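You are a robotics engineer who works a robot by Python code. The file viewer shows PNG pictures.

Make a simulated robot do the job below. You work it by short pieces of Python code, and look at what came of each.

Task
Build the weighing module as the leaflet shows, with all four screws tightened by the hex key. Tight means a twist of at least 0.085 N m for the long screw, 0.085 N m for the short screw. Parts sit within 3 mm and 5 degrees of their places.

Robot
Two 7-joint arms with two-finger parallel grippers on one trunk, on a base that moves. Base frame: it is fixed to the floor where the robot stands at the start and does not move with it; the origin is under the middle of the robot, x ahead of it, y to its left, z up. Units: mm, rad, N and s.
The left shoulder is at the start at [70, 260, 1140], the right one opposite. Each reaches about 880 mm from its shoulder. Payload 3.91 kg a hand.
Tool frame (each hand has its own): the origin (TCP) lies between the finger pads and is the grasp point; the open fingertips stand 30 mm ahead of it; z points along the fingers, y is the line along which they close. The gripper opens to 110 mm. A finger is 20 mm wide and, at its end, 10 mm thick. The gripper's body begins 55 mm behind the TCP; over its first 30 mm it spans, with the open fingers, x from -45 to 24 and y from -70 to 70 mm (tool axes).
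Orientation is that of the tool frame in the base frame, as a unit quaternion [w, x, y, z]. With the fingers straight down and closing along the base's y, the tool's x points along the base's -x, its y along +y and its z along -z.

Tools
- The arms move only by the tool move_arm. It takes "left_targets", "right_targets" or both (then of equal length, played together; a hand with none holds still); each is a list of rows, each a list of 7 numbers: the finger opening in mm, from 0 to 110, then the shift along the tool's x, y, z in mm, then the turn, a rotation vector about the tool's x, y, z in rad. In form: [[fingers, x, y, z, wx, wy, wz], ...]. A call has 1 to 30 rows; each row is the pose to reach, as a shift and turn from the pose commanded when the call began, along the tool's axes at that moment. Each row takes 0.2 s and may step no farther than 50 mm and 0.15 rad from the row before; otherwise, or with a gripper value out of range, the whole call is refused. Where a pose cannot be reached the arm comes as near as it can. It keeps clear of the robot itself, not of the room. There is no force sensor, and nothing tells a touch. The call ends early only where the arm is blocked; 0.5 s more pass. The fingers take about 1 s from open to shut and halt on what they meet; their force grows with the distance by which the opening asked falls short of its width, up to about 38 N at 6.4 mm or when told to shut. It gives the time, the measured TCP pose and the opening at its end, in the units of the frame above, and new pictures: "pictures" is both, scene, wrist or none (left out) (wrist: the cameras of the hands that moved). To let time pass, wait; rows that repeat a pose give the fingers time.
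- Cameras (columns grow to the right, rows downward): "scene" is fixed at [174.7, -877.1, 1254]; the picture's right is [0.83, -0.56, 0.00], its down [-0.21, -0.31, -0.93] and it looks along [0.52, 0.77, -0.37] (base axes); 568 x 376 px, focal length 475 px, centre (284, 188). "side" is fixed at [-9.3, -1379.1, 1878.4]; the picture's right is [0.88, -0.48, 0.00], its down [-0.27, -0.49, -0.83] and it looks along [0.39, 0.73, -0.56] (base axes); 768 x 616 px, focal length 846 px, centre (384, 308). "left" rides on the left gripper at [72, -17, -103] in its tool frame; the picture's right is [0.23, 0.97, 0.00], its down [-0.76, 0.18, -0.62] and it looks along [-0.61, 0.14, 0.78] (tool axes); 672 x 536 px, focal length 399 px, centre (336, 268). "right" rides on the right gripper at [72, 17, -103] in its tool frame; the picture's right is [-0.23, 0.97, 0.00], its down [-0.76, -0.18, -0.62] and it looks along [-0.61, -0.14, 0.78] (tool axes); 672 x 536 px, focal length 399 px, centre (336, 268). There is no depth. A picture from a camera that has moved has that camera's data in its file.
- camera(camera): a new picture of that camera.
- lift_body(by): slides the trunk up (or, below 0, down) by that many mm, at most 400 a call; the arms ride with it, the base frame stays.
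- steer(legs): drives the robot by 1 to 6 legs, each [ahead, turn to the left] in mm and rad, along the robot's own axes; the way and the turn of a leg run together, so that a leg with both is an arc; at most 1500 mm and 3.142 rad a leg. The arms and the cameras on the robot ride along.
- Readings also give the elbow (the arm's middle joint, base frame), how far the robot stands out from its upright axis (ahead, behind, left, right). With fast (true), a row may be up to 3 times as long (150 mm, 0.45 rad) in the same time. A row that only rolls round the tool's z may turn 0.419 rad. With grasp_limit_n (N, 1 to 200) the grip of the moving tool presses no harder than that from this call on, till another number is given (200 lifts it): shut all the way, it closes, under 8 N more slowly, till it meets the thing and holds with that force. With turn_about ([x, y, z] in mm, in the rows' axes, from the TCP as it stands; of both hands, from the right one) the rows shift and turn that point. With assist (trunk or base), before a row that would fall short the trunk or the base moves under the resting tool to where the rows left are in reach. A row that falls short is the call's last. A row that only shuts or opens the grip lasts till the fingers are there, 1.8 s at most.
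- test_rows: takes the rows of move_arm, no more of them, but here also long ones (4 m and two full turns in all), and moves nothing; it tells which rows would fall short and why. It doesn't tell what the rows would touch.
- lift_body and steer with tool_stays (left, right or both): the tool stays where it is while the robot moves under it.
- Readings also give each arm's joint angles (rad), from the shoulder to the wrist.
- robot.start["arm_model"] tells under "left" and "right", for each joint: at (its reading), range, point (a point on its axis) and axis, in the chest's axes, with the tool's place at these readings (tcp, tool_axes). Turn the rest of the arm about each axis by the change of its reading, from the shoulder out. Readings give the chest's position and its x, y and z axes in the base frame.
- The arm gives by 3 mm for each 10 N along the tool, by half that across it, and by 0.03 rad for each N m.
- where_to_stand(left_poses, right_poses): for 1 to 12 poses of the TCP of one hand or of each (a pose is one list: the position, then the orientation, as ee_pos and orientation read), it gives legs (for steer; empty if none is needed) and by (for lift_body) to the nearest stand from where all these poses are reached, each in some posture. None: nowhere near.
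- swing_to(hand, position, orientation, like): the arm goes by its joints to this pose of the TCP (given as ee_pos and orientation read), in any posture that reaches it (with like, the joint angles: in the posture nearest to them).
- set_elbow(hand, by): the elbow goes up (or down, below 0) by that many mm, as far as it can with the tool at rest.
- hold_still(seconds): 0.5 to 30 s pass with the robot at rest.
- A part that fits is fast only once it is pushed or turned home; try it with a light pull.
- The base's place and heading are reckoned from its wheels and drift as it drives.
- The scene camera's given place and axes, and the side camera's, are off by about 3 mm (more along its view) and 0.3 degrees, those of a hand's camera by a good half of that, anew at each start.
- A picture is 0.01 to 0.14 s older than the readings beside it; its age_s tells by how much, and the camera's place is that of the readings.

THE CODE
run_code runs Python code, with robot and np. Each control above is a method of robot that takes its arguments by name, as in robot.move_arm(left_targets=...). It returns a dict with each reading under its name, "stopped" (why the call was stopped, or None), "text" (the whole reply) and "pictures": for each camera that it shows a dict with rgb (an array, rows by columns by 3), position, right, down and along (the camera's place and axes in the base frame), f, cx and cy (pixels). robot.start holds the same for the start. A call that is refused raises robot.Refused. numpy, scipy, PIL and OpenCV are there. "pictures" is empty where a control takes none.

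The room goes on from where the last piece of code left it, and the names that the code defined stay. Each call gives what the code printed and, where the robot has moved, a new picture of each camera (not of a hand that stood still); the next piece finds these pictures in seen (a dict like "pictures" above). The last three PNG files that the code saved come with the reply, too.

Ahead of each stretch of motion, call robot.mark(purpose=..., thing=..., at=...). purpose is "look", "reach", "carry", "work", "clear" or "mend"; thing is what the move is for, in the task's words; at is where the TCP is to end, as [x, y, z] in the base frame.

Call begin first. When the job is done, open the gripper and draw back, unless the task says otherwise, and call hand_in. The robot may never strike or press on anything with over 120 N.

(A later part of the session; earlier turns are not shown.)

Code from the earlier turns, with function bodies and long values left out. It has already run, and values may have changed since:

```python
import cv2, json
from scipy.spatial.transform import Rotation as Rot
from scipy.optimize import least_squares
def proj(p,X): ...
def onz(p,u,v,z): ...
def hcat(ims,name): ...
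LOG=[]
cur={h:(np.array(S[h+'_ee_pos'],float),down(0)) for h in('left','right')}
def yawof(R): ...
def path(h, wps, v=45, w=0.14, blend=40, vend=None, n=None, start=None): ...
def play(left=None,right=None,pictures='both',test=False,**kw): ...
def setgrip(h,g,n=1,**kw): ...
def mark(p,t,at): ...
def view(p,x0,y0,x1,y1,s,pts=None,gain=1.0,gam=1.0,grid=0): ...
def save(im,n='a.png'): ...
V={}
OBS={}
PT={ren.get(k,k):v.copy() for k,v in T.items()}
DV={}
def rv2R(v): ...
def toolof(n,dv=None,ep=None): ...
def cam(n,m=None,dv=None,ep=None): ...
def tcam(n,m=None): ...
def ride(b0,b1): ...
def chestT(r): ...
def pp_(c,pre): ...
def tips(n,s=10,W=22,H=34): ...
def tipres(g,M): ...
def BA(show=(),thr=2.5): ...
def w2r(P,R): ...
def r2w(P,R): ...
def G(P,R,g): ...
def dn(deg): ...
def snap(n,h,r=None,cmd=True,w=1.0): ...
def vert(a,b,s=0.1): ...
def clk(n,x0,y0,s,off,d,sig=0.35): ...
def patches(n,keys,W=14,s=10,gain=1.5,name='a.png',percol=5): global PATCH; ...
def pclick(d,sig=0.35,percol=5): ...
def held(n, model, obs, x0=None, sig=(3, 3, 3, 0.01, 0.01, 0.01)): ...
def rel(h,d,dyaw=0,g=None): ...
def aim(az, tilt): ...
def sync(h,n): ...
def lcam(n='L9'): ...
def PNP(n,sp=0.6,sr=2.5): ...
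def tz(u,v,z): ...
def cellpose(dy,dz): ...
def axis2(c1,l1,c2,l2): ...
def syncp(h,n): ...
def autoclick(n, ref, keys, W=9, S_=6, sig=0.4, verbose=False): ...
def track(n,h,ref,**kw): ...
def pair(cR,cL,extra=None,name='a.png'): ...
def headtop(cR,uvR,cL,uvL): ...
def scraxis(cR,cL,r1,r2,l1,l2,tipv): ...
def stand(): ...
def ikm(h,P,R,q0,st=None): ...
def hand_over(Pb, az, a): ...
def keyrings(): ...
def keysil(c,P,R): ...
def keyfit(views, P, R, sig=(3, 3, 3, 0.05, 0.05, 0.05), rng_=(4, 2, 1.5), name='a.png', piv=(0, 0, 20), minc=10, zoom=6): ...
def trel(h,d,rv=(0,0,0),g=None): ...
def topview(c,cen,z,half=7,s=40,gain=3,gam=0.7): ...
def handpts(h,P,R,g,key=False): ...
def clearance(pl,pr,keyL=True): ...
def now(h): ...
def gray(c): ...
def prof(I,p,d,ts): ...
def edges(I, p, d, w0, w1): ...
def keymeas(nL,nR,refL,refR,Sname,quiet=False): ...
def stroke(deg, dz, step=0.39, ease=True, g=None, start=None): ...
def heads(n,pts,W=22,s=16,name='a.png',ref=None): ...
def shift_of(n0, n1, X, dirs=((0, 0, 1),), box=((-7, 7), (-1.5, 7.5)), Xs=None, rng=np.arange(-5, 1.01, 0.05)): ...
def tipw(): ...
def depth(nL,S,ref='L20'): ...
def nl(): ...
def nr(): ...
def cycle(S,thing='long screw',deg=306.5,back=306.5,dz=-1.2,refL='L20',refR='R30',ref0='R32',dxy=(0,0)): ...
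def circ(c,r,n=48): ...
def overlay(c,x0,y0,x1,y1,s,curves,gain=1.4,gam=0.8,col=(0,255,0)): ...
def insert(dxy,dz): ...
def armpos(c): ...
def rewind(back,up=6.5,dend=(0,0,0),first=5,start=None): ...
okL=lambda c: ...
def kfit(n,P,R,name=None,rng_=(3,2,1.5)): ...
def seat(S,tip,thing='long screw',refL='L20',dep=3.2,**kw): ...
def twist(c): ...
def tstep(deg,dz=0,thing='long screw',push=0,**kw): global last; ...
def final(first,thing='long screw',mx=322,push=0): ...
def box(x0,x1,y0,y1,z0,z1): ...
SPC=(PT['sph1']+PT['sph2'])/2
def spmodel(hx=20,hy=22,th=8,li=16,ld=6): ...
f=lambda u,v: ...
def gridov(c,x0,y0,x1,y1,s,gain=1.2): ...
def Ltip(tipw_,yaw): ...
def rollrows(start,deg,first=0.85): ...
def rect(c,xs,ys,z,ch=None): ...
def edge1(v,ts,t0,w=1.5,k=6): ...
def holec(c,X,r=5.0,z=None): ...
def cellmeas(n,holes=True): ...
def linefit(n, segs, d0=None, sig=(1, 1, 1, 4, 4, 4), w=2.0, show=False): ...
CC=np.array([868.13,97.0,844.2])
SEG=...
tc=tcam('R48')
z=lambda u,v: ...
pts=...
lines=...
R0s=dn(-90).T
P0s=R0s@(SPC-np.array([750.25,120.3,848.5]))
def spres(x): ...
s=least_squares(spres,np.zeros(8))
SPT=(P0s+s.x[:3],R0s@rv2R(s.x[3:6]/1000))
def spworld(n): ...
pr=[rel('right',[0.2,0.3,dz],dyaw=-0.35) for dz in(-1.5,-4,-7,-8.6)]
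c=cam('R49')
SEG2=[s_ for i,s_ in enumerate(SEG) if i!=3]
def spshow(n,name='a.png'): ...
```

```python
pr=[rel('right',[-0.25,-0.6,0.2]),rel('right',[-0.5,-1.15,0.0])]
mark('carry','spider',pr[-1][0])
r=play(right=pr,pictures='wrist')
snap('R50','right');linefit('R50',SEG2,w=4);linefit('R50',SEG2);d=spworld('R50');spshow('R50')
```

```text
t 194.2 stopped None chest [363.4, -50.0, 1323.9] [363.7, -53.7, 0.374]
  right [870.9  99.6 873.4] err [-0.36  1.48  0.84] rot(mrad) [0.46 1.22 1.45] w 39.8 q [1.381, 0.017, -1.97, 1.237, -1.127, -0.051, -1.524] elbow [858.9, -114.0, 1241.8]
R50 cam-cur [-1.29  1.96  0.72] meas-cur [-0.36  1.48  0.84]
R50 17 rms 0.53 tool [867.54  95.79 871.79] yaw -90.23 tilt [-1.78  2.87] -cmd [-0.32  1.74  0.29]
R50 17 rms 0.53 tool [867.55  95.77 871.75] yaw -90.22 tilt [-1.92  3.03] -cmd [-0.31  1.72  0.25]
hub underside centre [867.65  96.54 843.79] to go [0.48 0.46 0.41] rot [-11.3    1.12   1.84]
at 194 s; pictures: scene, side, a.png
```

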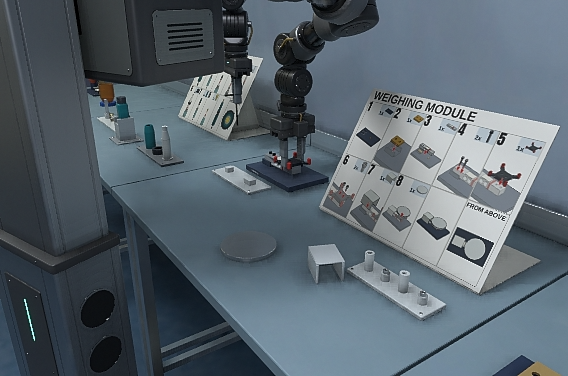

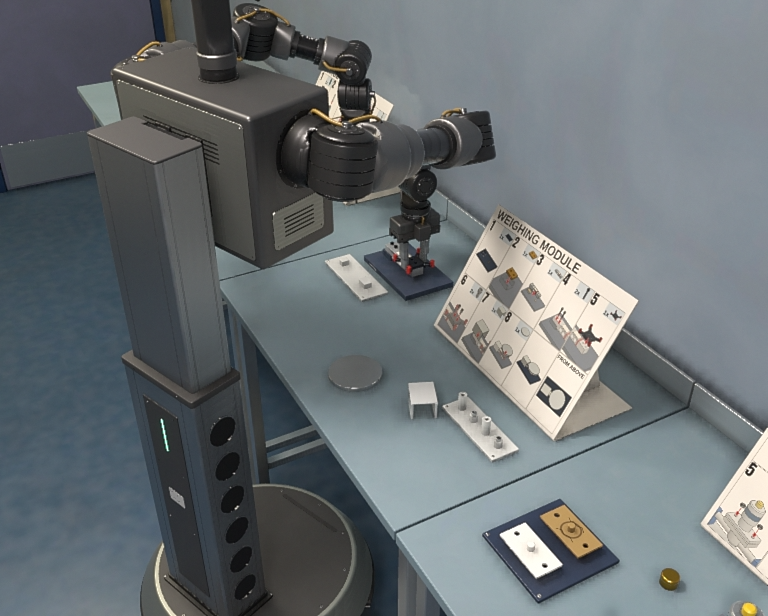

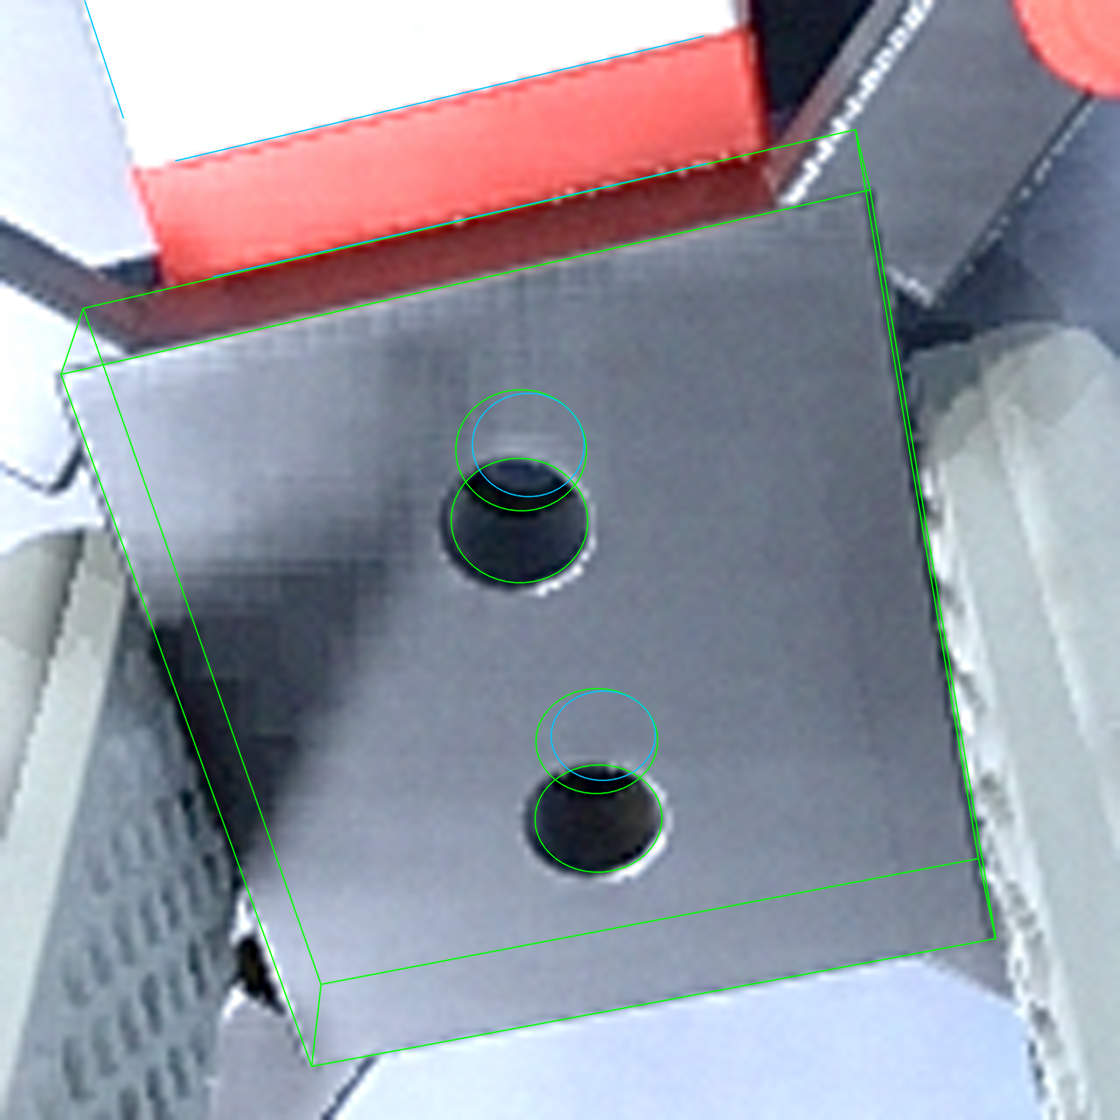

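```python
pr=[rel('right',[0.2,0.15,0.0])]
mark('carry','spider',pr[-1][0])
r=play(right=pr,pictures='wrist')
snap('R51','right');linefit('R51',SEG2,w=4);linefit('R51',SEG2);d=spworld('R51');spshow('R51')
```

```text
t 194.5 stopped None chest [363.4, -50.0, 1323.9] [363.7, -53.7, 0.374]
  right [870.9  99.6 873.4] err [-0.56  1.33  0.84] rot(mrad) [0.46 4.05 1.45] w 39.8 q [1.381, 0.017, -1.97, 1.237, -1.127, -0.051, -1.524] elbow [858.9, -114.0, 1241.8]
R51 cam-cur [-1.52  1.87  0.76] meas-cur [-0.56  1.33  0.84]
R51 17 rms 0.42 tool [867.55  95.74 871.78] yaw -90.23 tilt [-1.92  2.54] -cmd [-0.51  1.54  0.28]
R51 17 rms 0.43 tool [867.54  95.73 871.8 ] yaw -90.24 tilt [-1.83  2.53] -cmd [-0.52  1.53  0.3 ]
hub underside centre [867.65  96.49 843.83] to go [0.48 0.51 0.37] rot [-11.8    1.03   1.51]
at 195 s; pictures: scene, side, a.png
```

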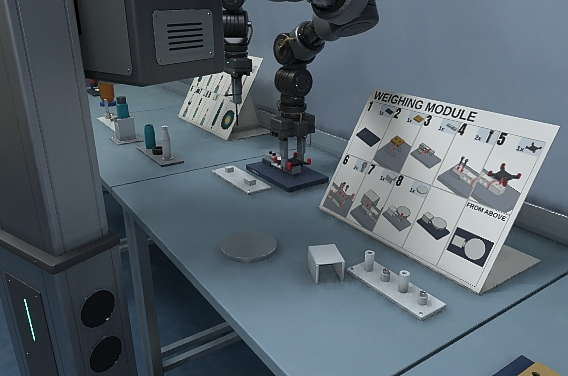

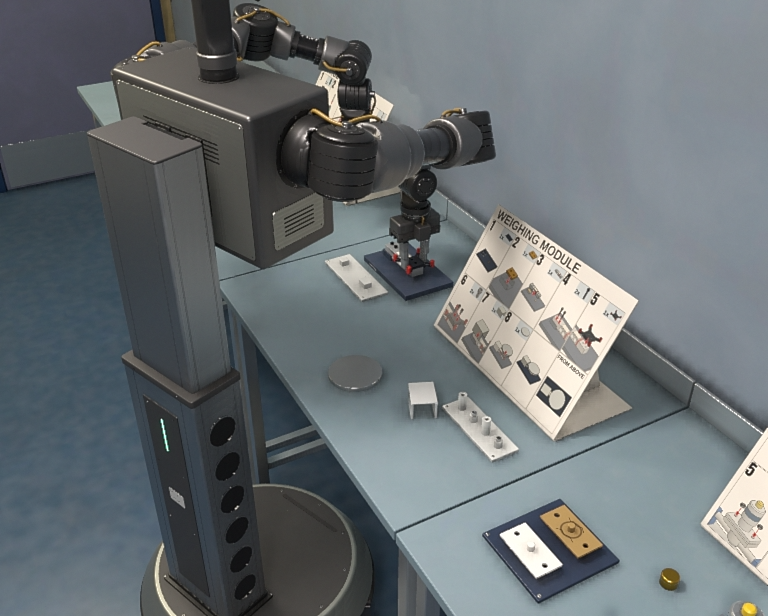

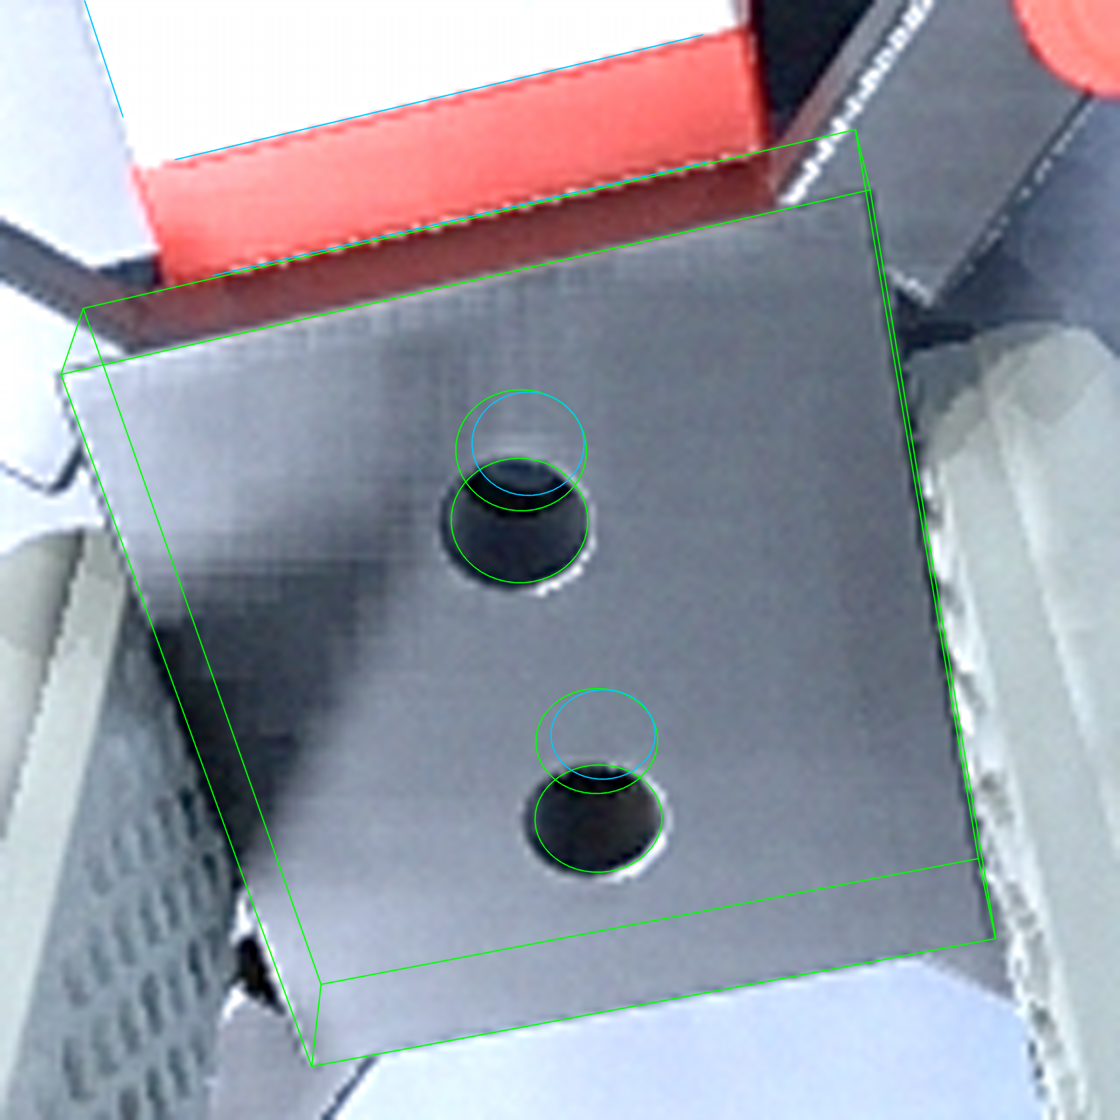

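```python
mark('clear','spider',cur['right'][0])
r=setgrip('right',52,pictures='wrist')
snap('R52','right');linefit('R52',SEG2,w=4);linefit('R52',SEG2)
def spfit(n,ref='R51',z=852.2):
    # spider's place from its two holes on the hub's top plane
    c=cam(n);o=[holec(c,np.array([CC[0]-0.4,CC[1]-0.4+y,z]),r=5.5) for y in(-9,9)];print(n,o);return o
spfit('R51');spfit('R52');spshow('R52')
for n in('R24','R25','R26'):
    if n in V: print(n,toolof(n)[0],yawof(toolof(n)[1]))
print(PT['short1'],PT['short2'],PT['long1'],PT['long2'])
```

```text
t 195.1 stopped None chest [363.4, -50.0, 1323.9] [363.7, -53.7, 0.374]
  right [871.2  99.7 873.1] err [-0.26  1.43  0.54] rot(mrad) [ 0.46  4.05 -1.38] w 51.6 q [1.381, 0.017, -1.97, 1.234, -1.127, -0.049, -1.525] elbow [858.9, -114.0, 1241.8]
R52 cam-cur [-1.24  1.94  0.4 ] meas-cur [-0.26  1.43  0.54]
R52 17 rms 1.88 tool [867.87  95.88 871.53] yaw -90.31 tilt [-3.48  2.48] -cmd [-0.19  1.69  0.03]
R52 17 rms 1.9 tool [867.87  95.88 871.52] yaw -90.31 tilt [-3.66  2.43] -cmd [-0.19  1.68  0.02]
R51 [array([867.27,  87.76,   7.15]), array([867.25, 105.71,   7.26])]
R52 [array([867.32,  87.84,   7.17]), array([867.4 , 105.73,   7.24])]
R24 [549.88   5.43 850.29] -3.8898125461008815
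R25 [549.49   4.32 829.79] -3.807867460464347
R26 [550.18   3.55 829.65] -3.8139056346184104
[ 711.83 -399.37  827.29] [ 712.24 -479.36  827.24] [ 711.59 -359.49  846.62] [ 712.06 -439.53  846.66]
at 195 s; pictures: scene, right, side, a.png
```

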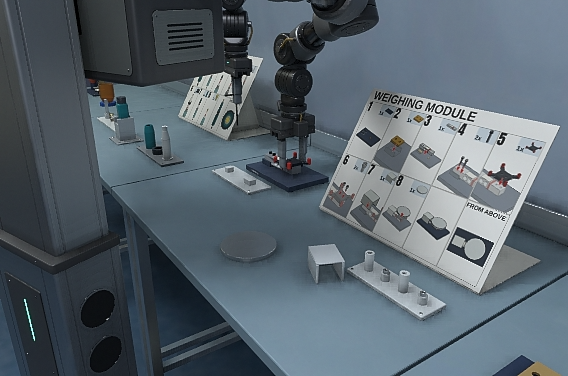

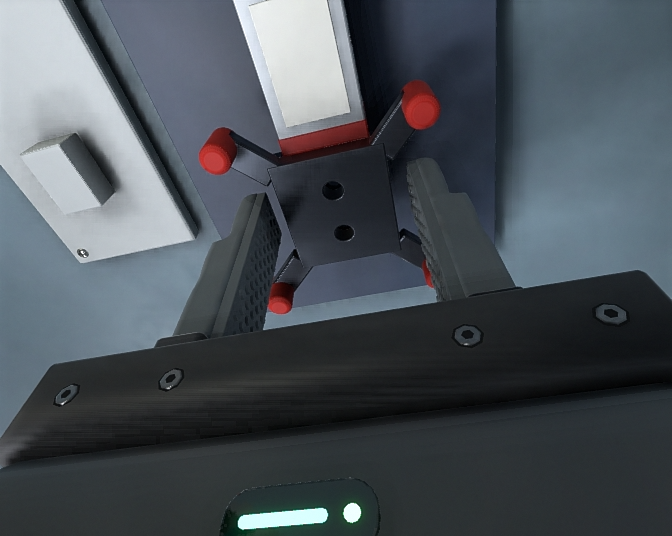

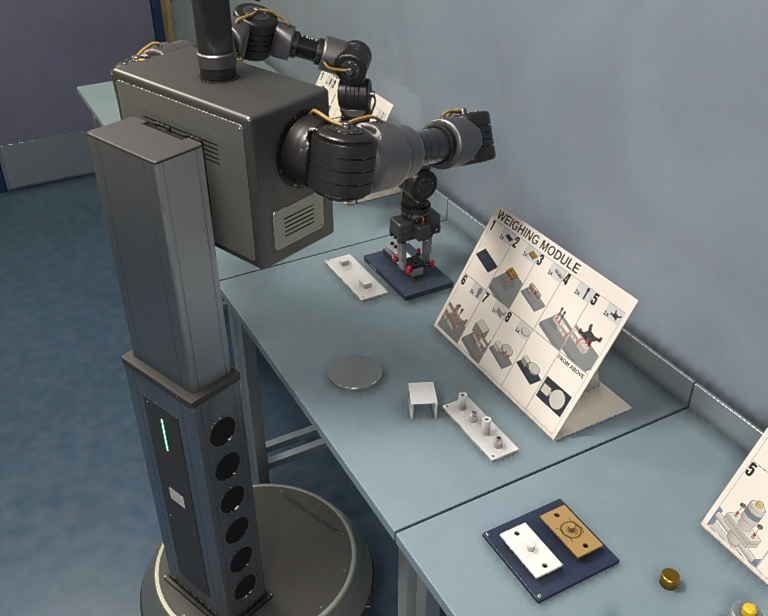

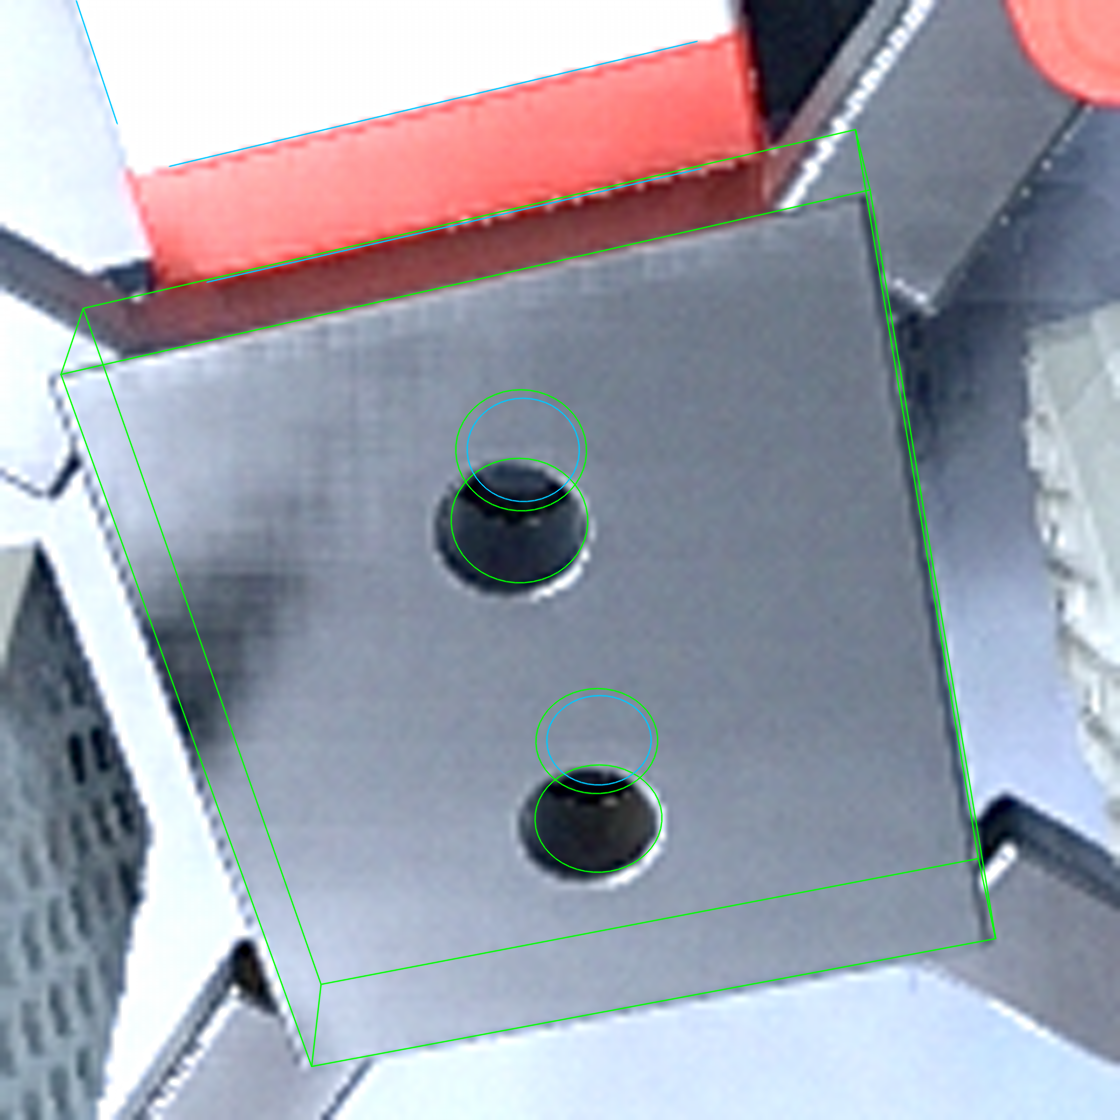

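```python
SPH={'h1':np.array([867.55,87.7,852.2]),'h2':np.array([867.6,105.6,852.2])}
for n in V:
    if V[n]['h']=='right' and toolof(n)[0][1]<-300:
        rr=[r_ for r_ in LOG if 'right' in r_['pictures'] and r_['pictures']['right'] is V[n]['p']]
        print(n,'ep',V[n]['ep'],'tool',toolof(n)[0],round(yawof(toolof(n)[1]),1),'raw',V[n]['P'],'all',[np.round(a,1) for a in V[n]['all']],[(r_['time'],r_['right_gripper_width'],r_['right_joint angles']) for r_ in rr],[k for(m,k) in OBS if m==n])
for r_ in LOG:
    if 'right_ee_pos' in r_ and r_['right_ee_pos'][1]<-300 and r_['time']>15: print(r_['time'],r_['right_ee_pos'],r_['right_gripper_width'],r_['chest position'])
print(w2r(PT['long2'],np.eye(3))[0],w2r(PT['short1'],np.eye(3))[0])
```

```text
R0 ep 0 tool [ 423.42 -349.76 1118.59] -0.1 raw [ 423.52 -349.53 1118.24] all [array([ 422.7, -349.2, 1118.4]), array([ 424.3, -349.9, 1118.1])] [] ['cell h1', 'cell h2', 'cell h3', 'cell h4', 'cell c1', 'cell c2', 'cell c3', 'cell c4', 'cell c1 low', 'long1', 'short1', 'long2', 'short2', 'cover1', 'cover2', 'cover3', 'cover4', 'cover4low', 'rack hole', 'rack c']
R1 ep 0 tool [ 570.41 -473.63  959.69] 113.0 raw [ 570.32 -474.02  960.1 ] all [array([ 570.2, -474. ,  960.6]), array([ 570.5, -474.7,  959.7]), array([ 570.3, -473.4,  960. ])] [] ['cell h4', 'cell h3', 'cell h2', 'cell h1', 'cell c3', 'cell c4', 'cell c2', 'cell c1', 'rack hole', 'short2', 'long2', 'short1', 'long1', 'cover4', 'cover1']
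R2 ep 0 tool [ 570.51 -476.33  835.49] 113.0 raw [ 570.66 -476.06  835.76] all [array([ 571. , -476.8,  836.3]), array([ 570.6, -476. ,  835. ]), array([ 570.4, -475.4,  836. ])] [(9.6, 45.5, [1.347, 0.658, -2.142, 0.934, -0.883, 0.244, 0.012])] ['cell h4', 'cell h3', 'cell c3', 'cell c4']
R2g ep 0 tool [ 570.55 -475.25  836.29] 113.0 raw [ 570.55 -475.25  836.29] all [array([ 571.3, -475.1,  836.4]), array([ 570. , -475.2,  836.5]), array([ 570.4, -475.4,  836. ])] [] []
R11 ep 1 tool [ 711.23 -358.68  908.28] -89.9 raw [ 718.   -355.71  909.21] all [array([ 717.9, -355.3,  908.9]), array([ 717.4, -356.1,  908.9]), array([ 718.7, -355.7,  909.8])] [(42.8, 26.9, [1.332, 1.354, -2.162, 2.421, -0.986, -0.628, -1.89])] ['cover2', 'cover3', 'cover4', 'long1', 'short1', 'long2', 'rack h2']
R12 ep 1 tool [ 712.13 -359.15  872.27] -89.9 raw [ 718.79 -356.18  872.97] all [array([ 719.3, -356.7,  873.6]), array([ 718.8, -355.6,  872.7]), array([ 718.3, -356.2,  872.6])] [(44.0, 19.9, [1.215, 1.311, -2.168, 2.314, -0.831, -0.661, -2.007])] ['long1', 'short1', 'rack h2']
R12g ep 1 tool [ 711.77 -359.02  872.02] -90.3 raw [ 718.56 -356.11  872.68] all [array([ 719.1, -356.7,  873.2]), array([ 718.7, -355.4,  872.8]), array([ 717.9, -356.2,  872.1])] [(45.2, 8.9, [1.215, 1.311, -2.168, 2.314, -0.831, -0.66, -1.998])] []
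R18 ep 1 tool [ 712.96 -439.96  885.84] -89.8 raw [ 720.78 -437.44  886.08] all [array([ 720.6, -437.1,  886.3]), array([ 721. , -437.8,  885.9])] [(59.2, 22.9, [1.26, 1.597, -2.159, 2.241, -0.794, -0.501, -2.344])] ['short1', 'long2', 'short2', 'rack hole']
R18g ep 1 tool [ 711.76 -439.66  870.12] -90.0 raw [ 719.16 -436.74  870.7 ] all [array([ 719. , -437.6,  870.6]), array([ 719.1, -436.5,  869.3]), array([ 719.3, -436.2,  872.2])] [(60.9, 15.7, [1.218, 1.559, -2.189, 2.203, -0.71, -0.513, -2.374])] []
R18h ep 1 tool [ 711.23 -440.27  871.8 ] -89.9 raw [ 718.64 -437.35  872.38] all [array([ 718.6, -437.3,  872.7]), array([ 718.7, -437.4,  872.1])] [(62.3, 19.9, [1.222, 1.566, -2.183, 2.21, -0.721, -0.513, -2.368])] []
42.8 [717.4, -356.1, 908.9] 26.9 [363.8, -49.2, 1325.5]
44.0 [718.8, -355.6, 872.7] 19.9 [363.7, -49.1, 1325.5]
45.2 [718.7, -355.4, 872.8] 8.9 [363.6, -49.1, 1325.5]
59.2 [721.0, -437.8, 885.9] 22.9 [364.2, -48.5, 1324.4]
60.6 [719.1, -436.5, 869.3] 15.7 [364.6, -48.5, 1324.4]
60.9 [719.1, -436.5, 869.3] 15.7 [364.6, -48.6, 1324.4]
62.3 [718.7, -437.4, 872.1] 19.9 [364.5, -48.5, 1324.4]
63.1 [718.9, -437.4, 871.9] 8.9 [364.6, -48.5, 1324.4]
[ 719.46 -436.59  847.24] [ 718.92 -396.41  827.91]
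at 195 s; pictures: none, as the robot has not moved
```

```python
T1=np.array([711.7,-399.3,853.4])
pr=path('right',[G([868,94,912],dn(-90),52),G([775,10,918],dn(-90),40),G([715,-250,905],dn(-90),26),G(T1+[0,0,38],dn(-90),24),G(T1+[0,0,14],dn(-90),24)],v=44,blend=34)
pr=pr+[G(T1+[0,0,6],dn(-90),24),G(T1+[0,0,1.5],dn(-90),24),G(T1,dn(-90),24)]
print(len(pr),np.round([r2w(p,R)[0] for p,R,g in pr],0).astype(int).tolist())
pr=path('right',[G([868,94,915],dn(-90),52),G([775,10,920],dn(-90),40),G([715,-250,908],dn(-90),26),G(T1+[0,0,46],dn(-90),24),G(T1+[0,0,3],dn(-90),24)],v=44,blend=30)+[G(T1,dn(-90),24)]
print(len(pr),np.round([r2w(p,R)[0] for p,R,g in pr],0).astype(int).tolist())
```

```text
19 [[868, 94, 895], [850, 78, 913], [820, 51, 915], [789, 23, 917], [770, -11, 917], [761, -52, 915], [751, -92, 913], [742, -133, 911], [733, -173, 909], [723, -214, 907], [715, -257, 904], [714, -298, 901], [713, -339, 897], [712, -380, 893], [712, -399, 880], [712, -399, 867], [712, -399, 859], [712, -399, 855], [712, -399, 853]]
17 [[868, 94, 895], [850, 78, 916], [820, 51, 918], [788, 22, 919], [769, -16, 919], [760, -56, 917], [750, -99, 915], [740, -141, 913], [730, -184, 911], [721, -224, 909], [715, -268, 907], [714, -311, 904], [713, -355, 902], [712, -395, 897], [712, -399, 869], [712, -399, 856], [712, -399, 853]]
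at 195 s; pictures: none, as the robot has not moved
```

```python
mark('reach','short screw',pr[-1][0])
r=play(right=pr,pictures='wrist')
snap('R53','right');c=cam('R53')
cs=[]
for k in('short1','short2'):
    x,y,z=PT[k];cs+=[circ([x,y,z],5),circ([x,y,z-6],8)]
for k in('long1','long2'):
    x,y,z=PT[k];cs+=[circ([x,y,z-6],8)]
save(overlay(c,240,0,440,330,3.4,cs,gain=1.5,gam=0.9),'a.png')
```

```text
t 199.1 stopped None chest [363.5, -50.4, 1324.1] [363.7, -53.7, 0.374]
  right [ 719.6 -395.6  854. ] err [ 0.8   0.77 -0.02] rot(mrad) [0.46 1.22 3.83] w 23.7 q [1.131, 1.414, -2.15, 2.218, -0.695, -0.599, -2.239] elbow [720.6, -586.4, 1272.9]
R53 cam-cur [-0.7   0.17  0.79] meas-cur [ 0.8   0.77 -0.02]
at 199 s; pictures: scene, right, side, a.png
```

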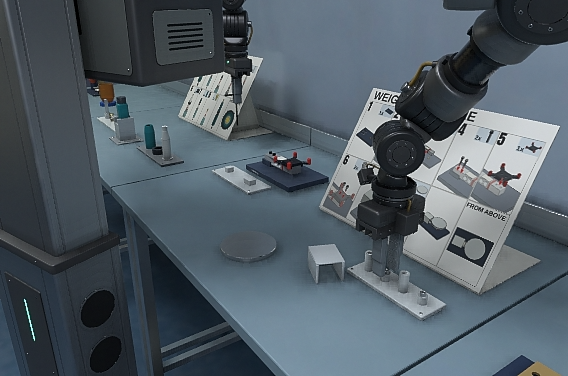

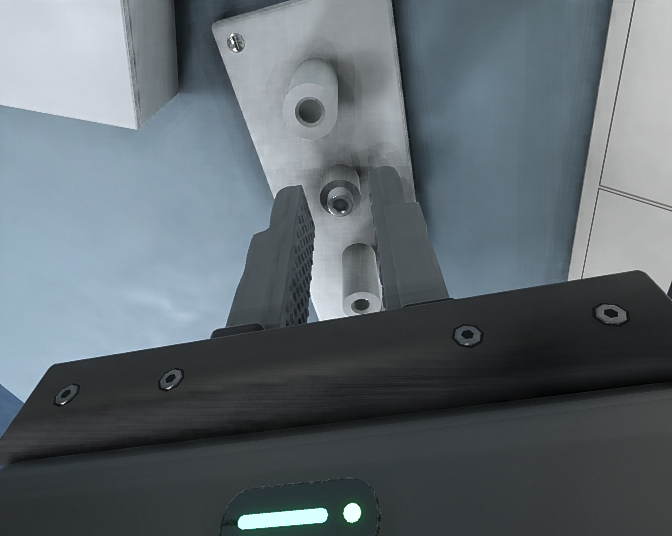

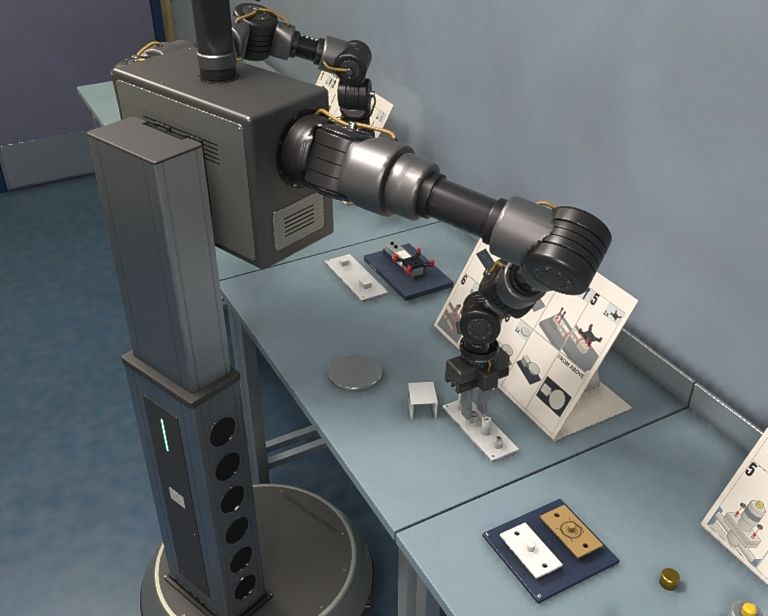

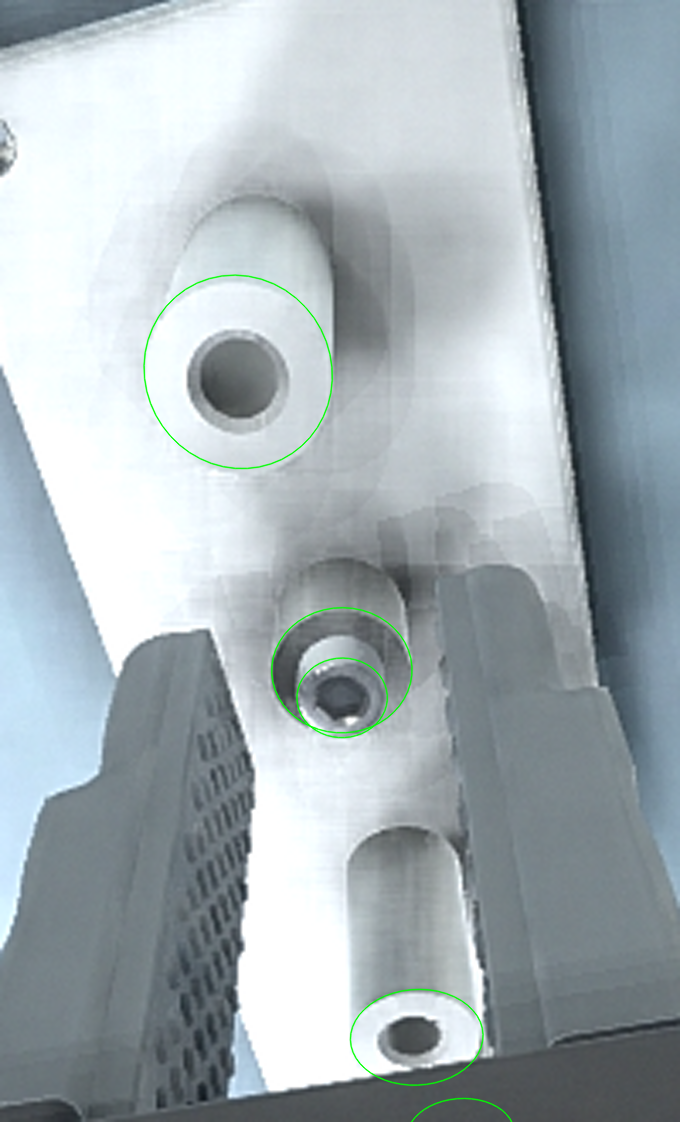

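```python
PT['sl1']=PT['long1']-[0,0,6];PT['sl2']=PT['long2']-[0,0,6]
for k,(u,v) in {'short1':(342,697),'sl1':(238,381),'sl2':(412,1036)}.items(): OBS[('R53',k)]=(240+u/3.4,v/3.4,0.5)
OBS[('R53','rack h2')]=(235.5,43,0.8)
Pt,Rt=PNP('R53',0.8,3)
d=PT['short1']+[0,0,25.6]-(Pt+Rt@[0,0,25]+[0,0,25]);print(d)
d=np.where(np.abs(d)>0.55,d*0.8,0)
mark('reach','short screw',cur['right'][0])
r=play(right=([rel('right',d,g=17)] if d.any() else [])+[rel('right',d,g=0)],pictures='wrist')
snap('R54','right');save(view(cam('R54'),290,150,390,250,8,None,gain=1.6,gam=0.9),'a.png')
```

```text
R53 tool [ 712.06 -398.42  854.67] yaw -89.75 tilt [-1.68 -1.8 ] | -cmd [0.36 0.88 1.27] [-1.8   1.69  4.35] maxres 1.2
[-0.19 -0.91 -1.78]
t 199.7 stopped None chest [363.4, -50.2, 1324.1] [363.7, -53.7, 0.374]
  right [ 720.1 -396.2  852.6] err [1.3  0.89 0.01] rot(mrad) [-0.96  2.63  3.83] w 9.1 q [1.129, 1.414, -2.15, 2.215, -0.689, -0.597, -2.244] elbow [720.9, -584.0, 1272.4]
R54 cam-cur [-0.3   1.74  2.78] meas-cur [1.3  0.89 0.01]
at 200 s; pictures: scene, right, side, a.png
```

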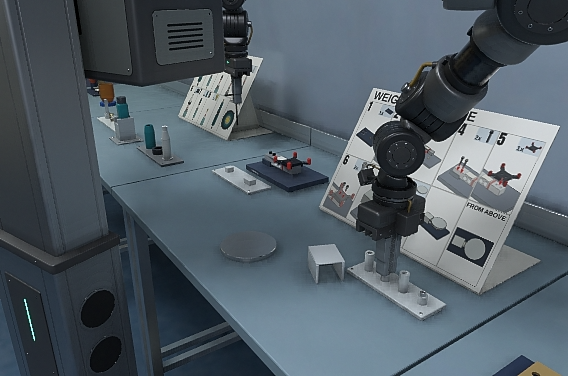

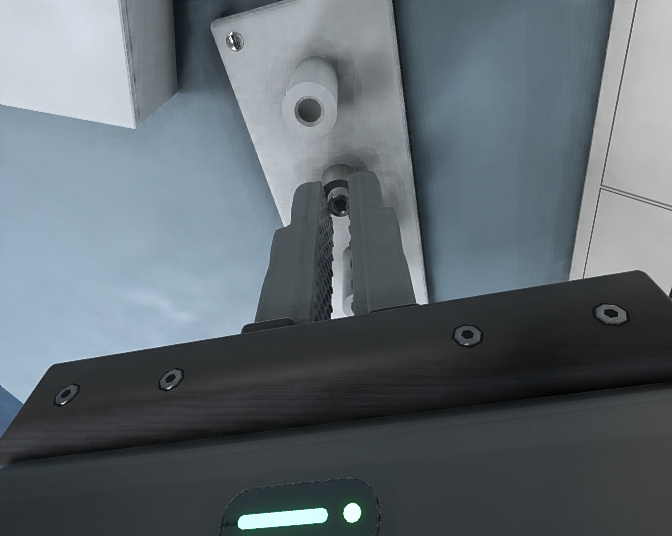

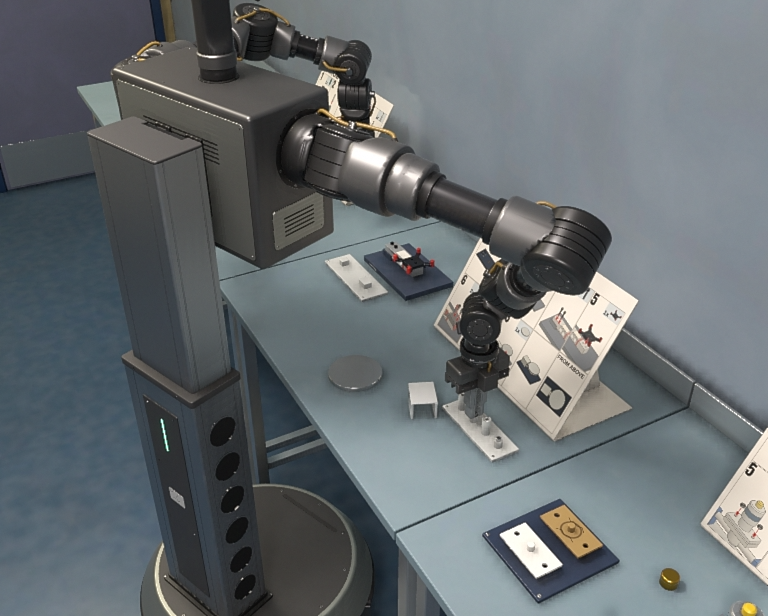

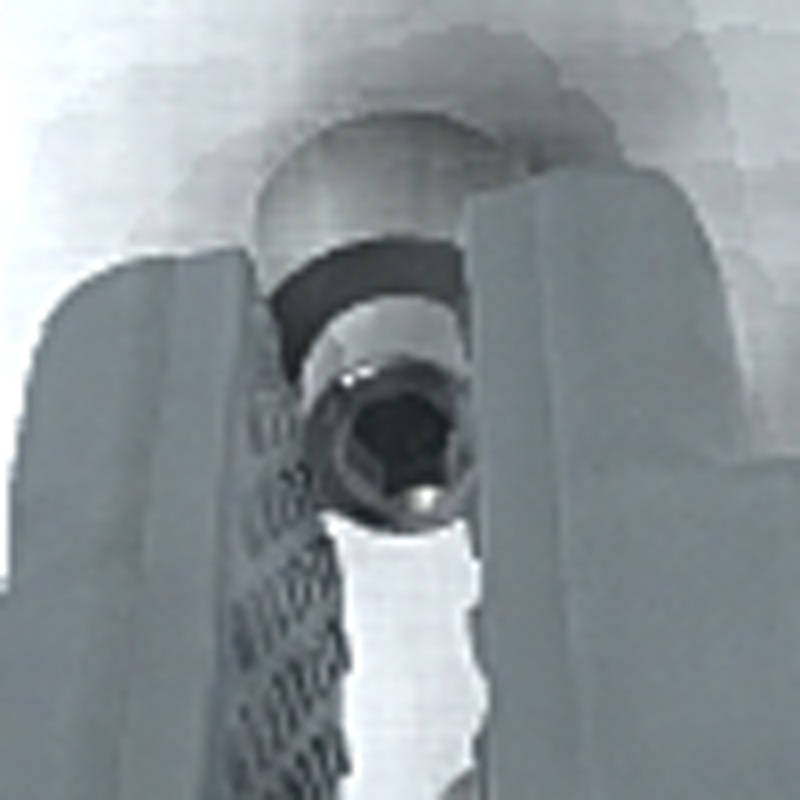

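```python
ROFF=np.array([-0.1,1.7,0.4])
def carry_screw(H,y0):
    T=np.array([H[0],H[1],898.8])-ROFF;Pw=r2w(*cur['right'])[0]
    pr=[G(Pw+[0,0,7],dn(-90),0),G(Pw+[0,0,22],dn(-90),0)]
    pr+=path('right',[G([Pw[0],Pw[1],915],dn(-90),0),G([718,-230,925],dn(-90),0),G([785,20,928],dn(-90),0),G(T+[0,0,26],dn(-90),0),G(T+[0,0,2.5],dn(-90),0)],v=44,blend=28,start=pr[-1][:2])+[G(T,dn(-90),0)]
    return pr
pr=carry_screw([867.85,87.85],0)
print(len(pr),np.round([r2w(p,R)[0] for p,R,g in pr],0).astype(int).tolist(),min(clearance([now('left')],pr)))
mark('carry','short screw',pr[-1][0])
r=play(right=pr,pictures='wrist')
snap('R55','right');linefit('R55',SEG2,w=4);linefit('R55',SEG2)
c=cam('R55');save(overlay(c,280,110,400,240,8,[circ(SPH[k],3.5) for k in SPH],gain=2.4,gam=0.8),'a.png')
```

```text
18 [[712, -400, 859], [712, -400, 874], [712, -400, 898], [713, -374, 917], [714, -328, 919], [716, -284, 922], [718, -241, 924], [727, -198, 925], [738, -156, 926], [750, -111, 926], [761, -69, 927], [773, -27, 927], [785, 15, 928], [817, 46, 927], [851, 73, 925], [868, 86, 914], [868, 86, 901], [868, 86, 898]] 91
t 203.8 stopped None chest [363.0, -50.0, 1323.5] [363.7, -53.7, 0.374]
  right [870.6  91.2 898.4] err [-0.81  1.   -1.05] rot(mrad) [-2.37  1.21  3.83] w 9.1 q [1.449, 0.051, -1.981, 1.339, -1.138, -0.024, -1.473] elbow [869.9, -123.4, 1262.8]
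R55 cam-cur [ 0.48  2.36 -0.03] meas-cur [-0.81  1.   -1.05]
R55 13 rms 1.38 tool [868.5   87.42 898.62] yaw -89.89 tilt [-3.02  1.68] -cmd [0.55 1.27 0.22]
R55 13 rms 1.34 tool [868.5   87.45 898.61] yaw -89.89 tilt [-2.99  1.22] -cmd [0.55 1.3  0.21]
at 204 s; pictures: scene, right, side, a.png
```

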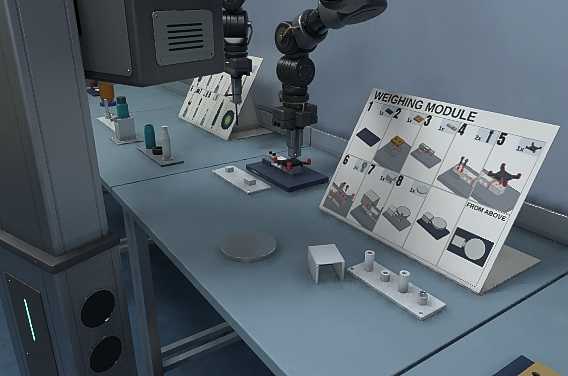

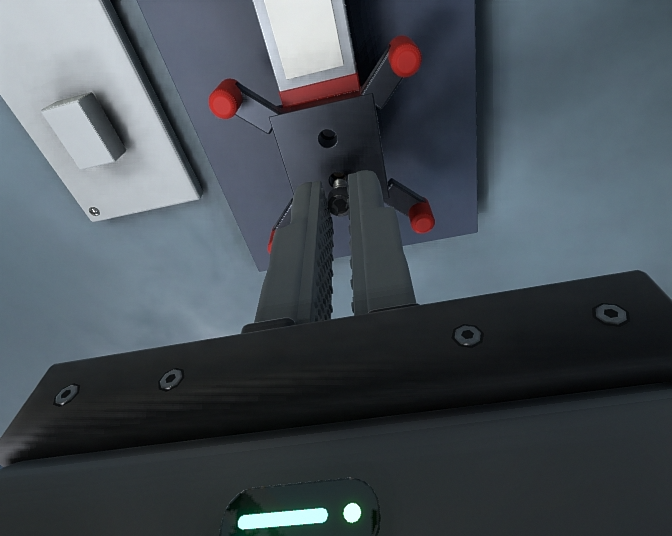

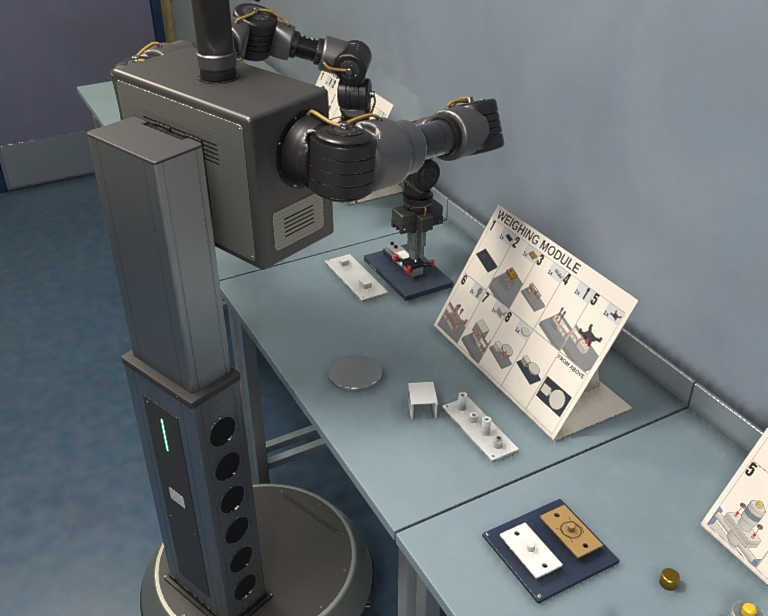

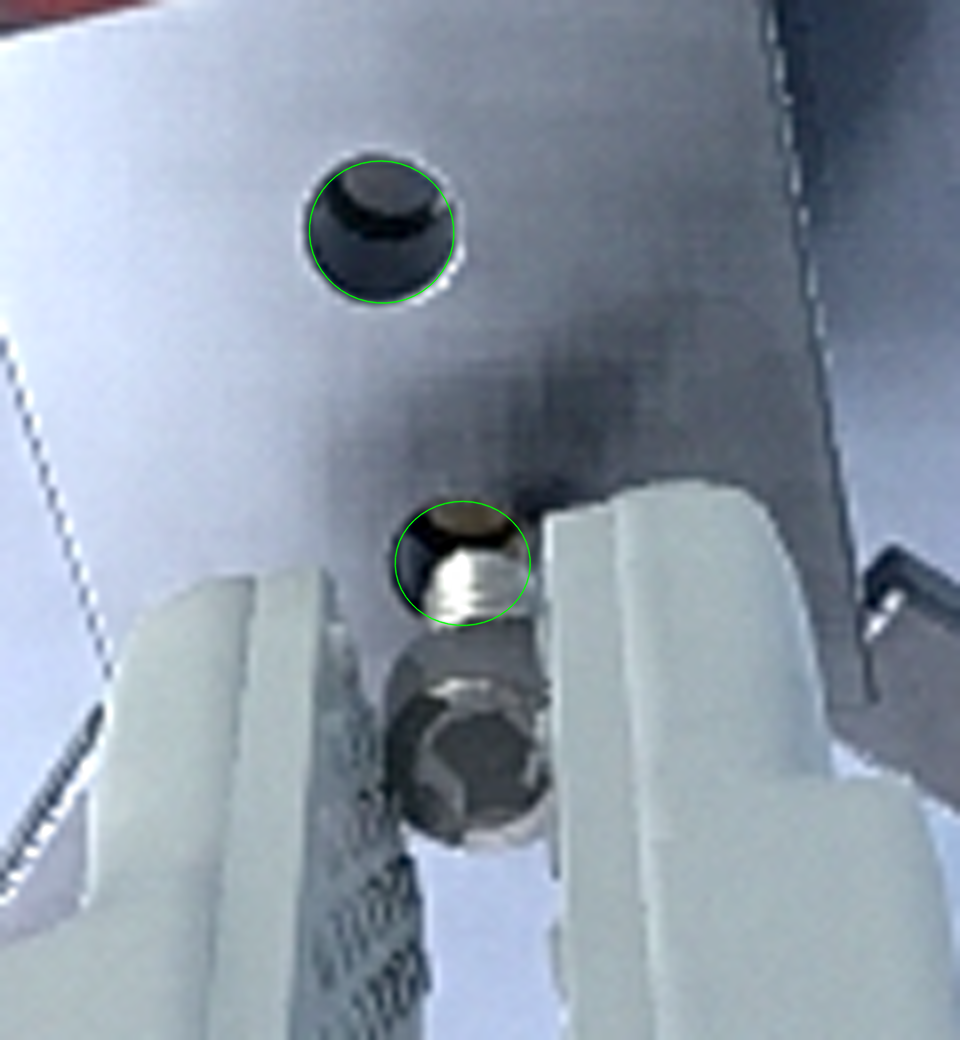

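```python
def screwfit(n,head,tipfront,shank,hz=25.7,L=18.0,o=(280,110,8)):
    z=lambda p:np.array([o[0]+p[0]/o[2],o[1]+p[1]/o[2]]);tc=tcam(n)
    H=onz(tc,*z(head),hz);F=onz(tc,*z(tipfront),hz+L);M_=onz(tc,*z(shank),hz+L-4)
    print('head',H,'tip front',F,'shank',M_)
    return H,F,M_
H,F,M_=screwfit('R55',(477,763),(477,547),(478,608))
Pt,Rt=toolof('R55');print('head w',Pt+Rt@H,'tip if straight',Pt+Rt@(H+[0,0,18]),'shank',Pt+Rt@M_,'front',Pt+Rt@F)
print('grasp pic',onz(tcam('R54'),290+393/8,150+443/8,25.7))
c=cam('R55');print(holec(c,SPH['h2'],r=5.5))
```

```text
head [ 0.13 -0.15 25.7 ] tip front [ 2.27  0.41 43.7 ] shank [ 0.93  0.14 39.7 ]
head w [868.27  87.61 872.91] tip if straight [868.22  87.63 854.91] shank [868.52  88.42 858.91] front [868.77  89.77 854.91]
grasp pic [ 0.17 -0.33 25.7 ]
[867.51 105.72   7.27]
at 204 s; pictures: none, as the robot has not moved
```

```python
pr=[rel('right',[-0.35,0.2,dz]) for dz in(-0.8,-3.2,-7,-10.2,-11.4)]
mark('carry','short screw',pr[-1][0])
r=play(right=pr,pictures='wrist')
snap('R56','right');linefit('R56',SEG2,w=4);Pt,Rt=linefit('R56',SEG2)
c=cam('R56');print(holec(c,SPH['h2'],r=5.5),'head top',Pt+Rt@H)
save(overlay(c,280,110,400,240,8,[circ(SPH[k],3.5) for k in SPH],gain=2.4,gam=0.8),'a.png')
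```

```text
t 205.2 stopped None chest [362.6, -50.3, 1323.6] [363.7, -53.6, 0.374]
  right [871.5  90.7 889.3] err [0.44 0.29 1.25] rot(mrad) [0.46 1.22 3.83] w 8.7 q [1.429, 0.044, -1.99, 1.316, -1.122, -0.031, -1.485] elbow [866.7, -120.7, 1259.3]
R56 cam-cur [-0.17  1.38  2.42] meas-cur [0.44 0.29 1.25]
R56 13 rms 1.46 tool [867.82  88.13 887.96] yaw -89.87 tilt [-2.24  2.23] -cmd [0.22 1.78 0.96]
R56 13 rms 1.42 tool [867.82  88.16 888.02] yaw -89.87 tilt [-2.2  1.9] -cmd [0.22 1.81 1.02]
[867.6  105.51   7.5 ] head top [867.62  88.34 862.32]
at 205 s; pictures: scene, right, side, a.png
```

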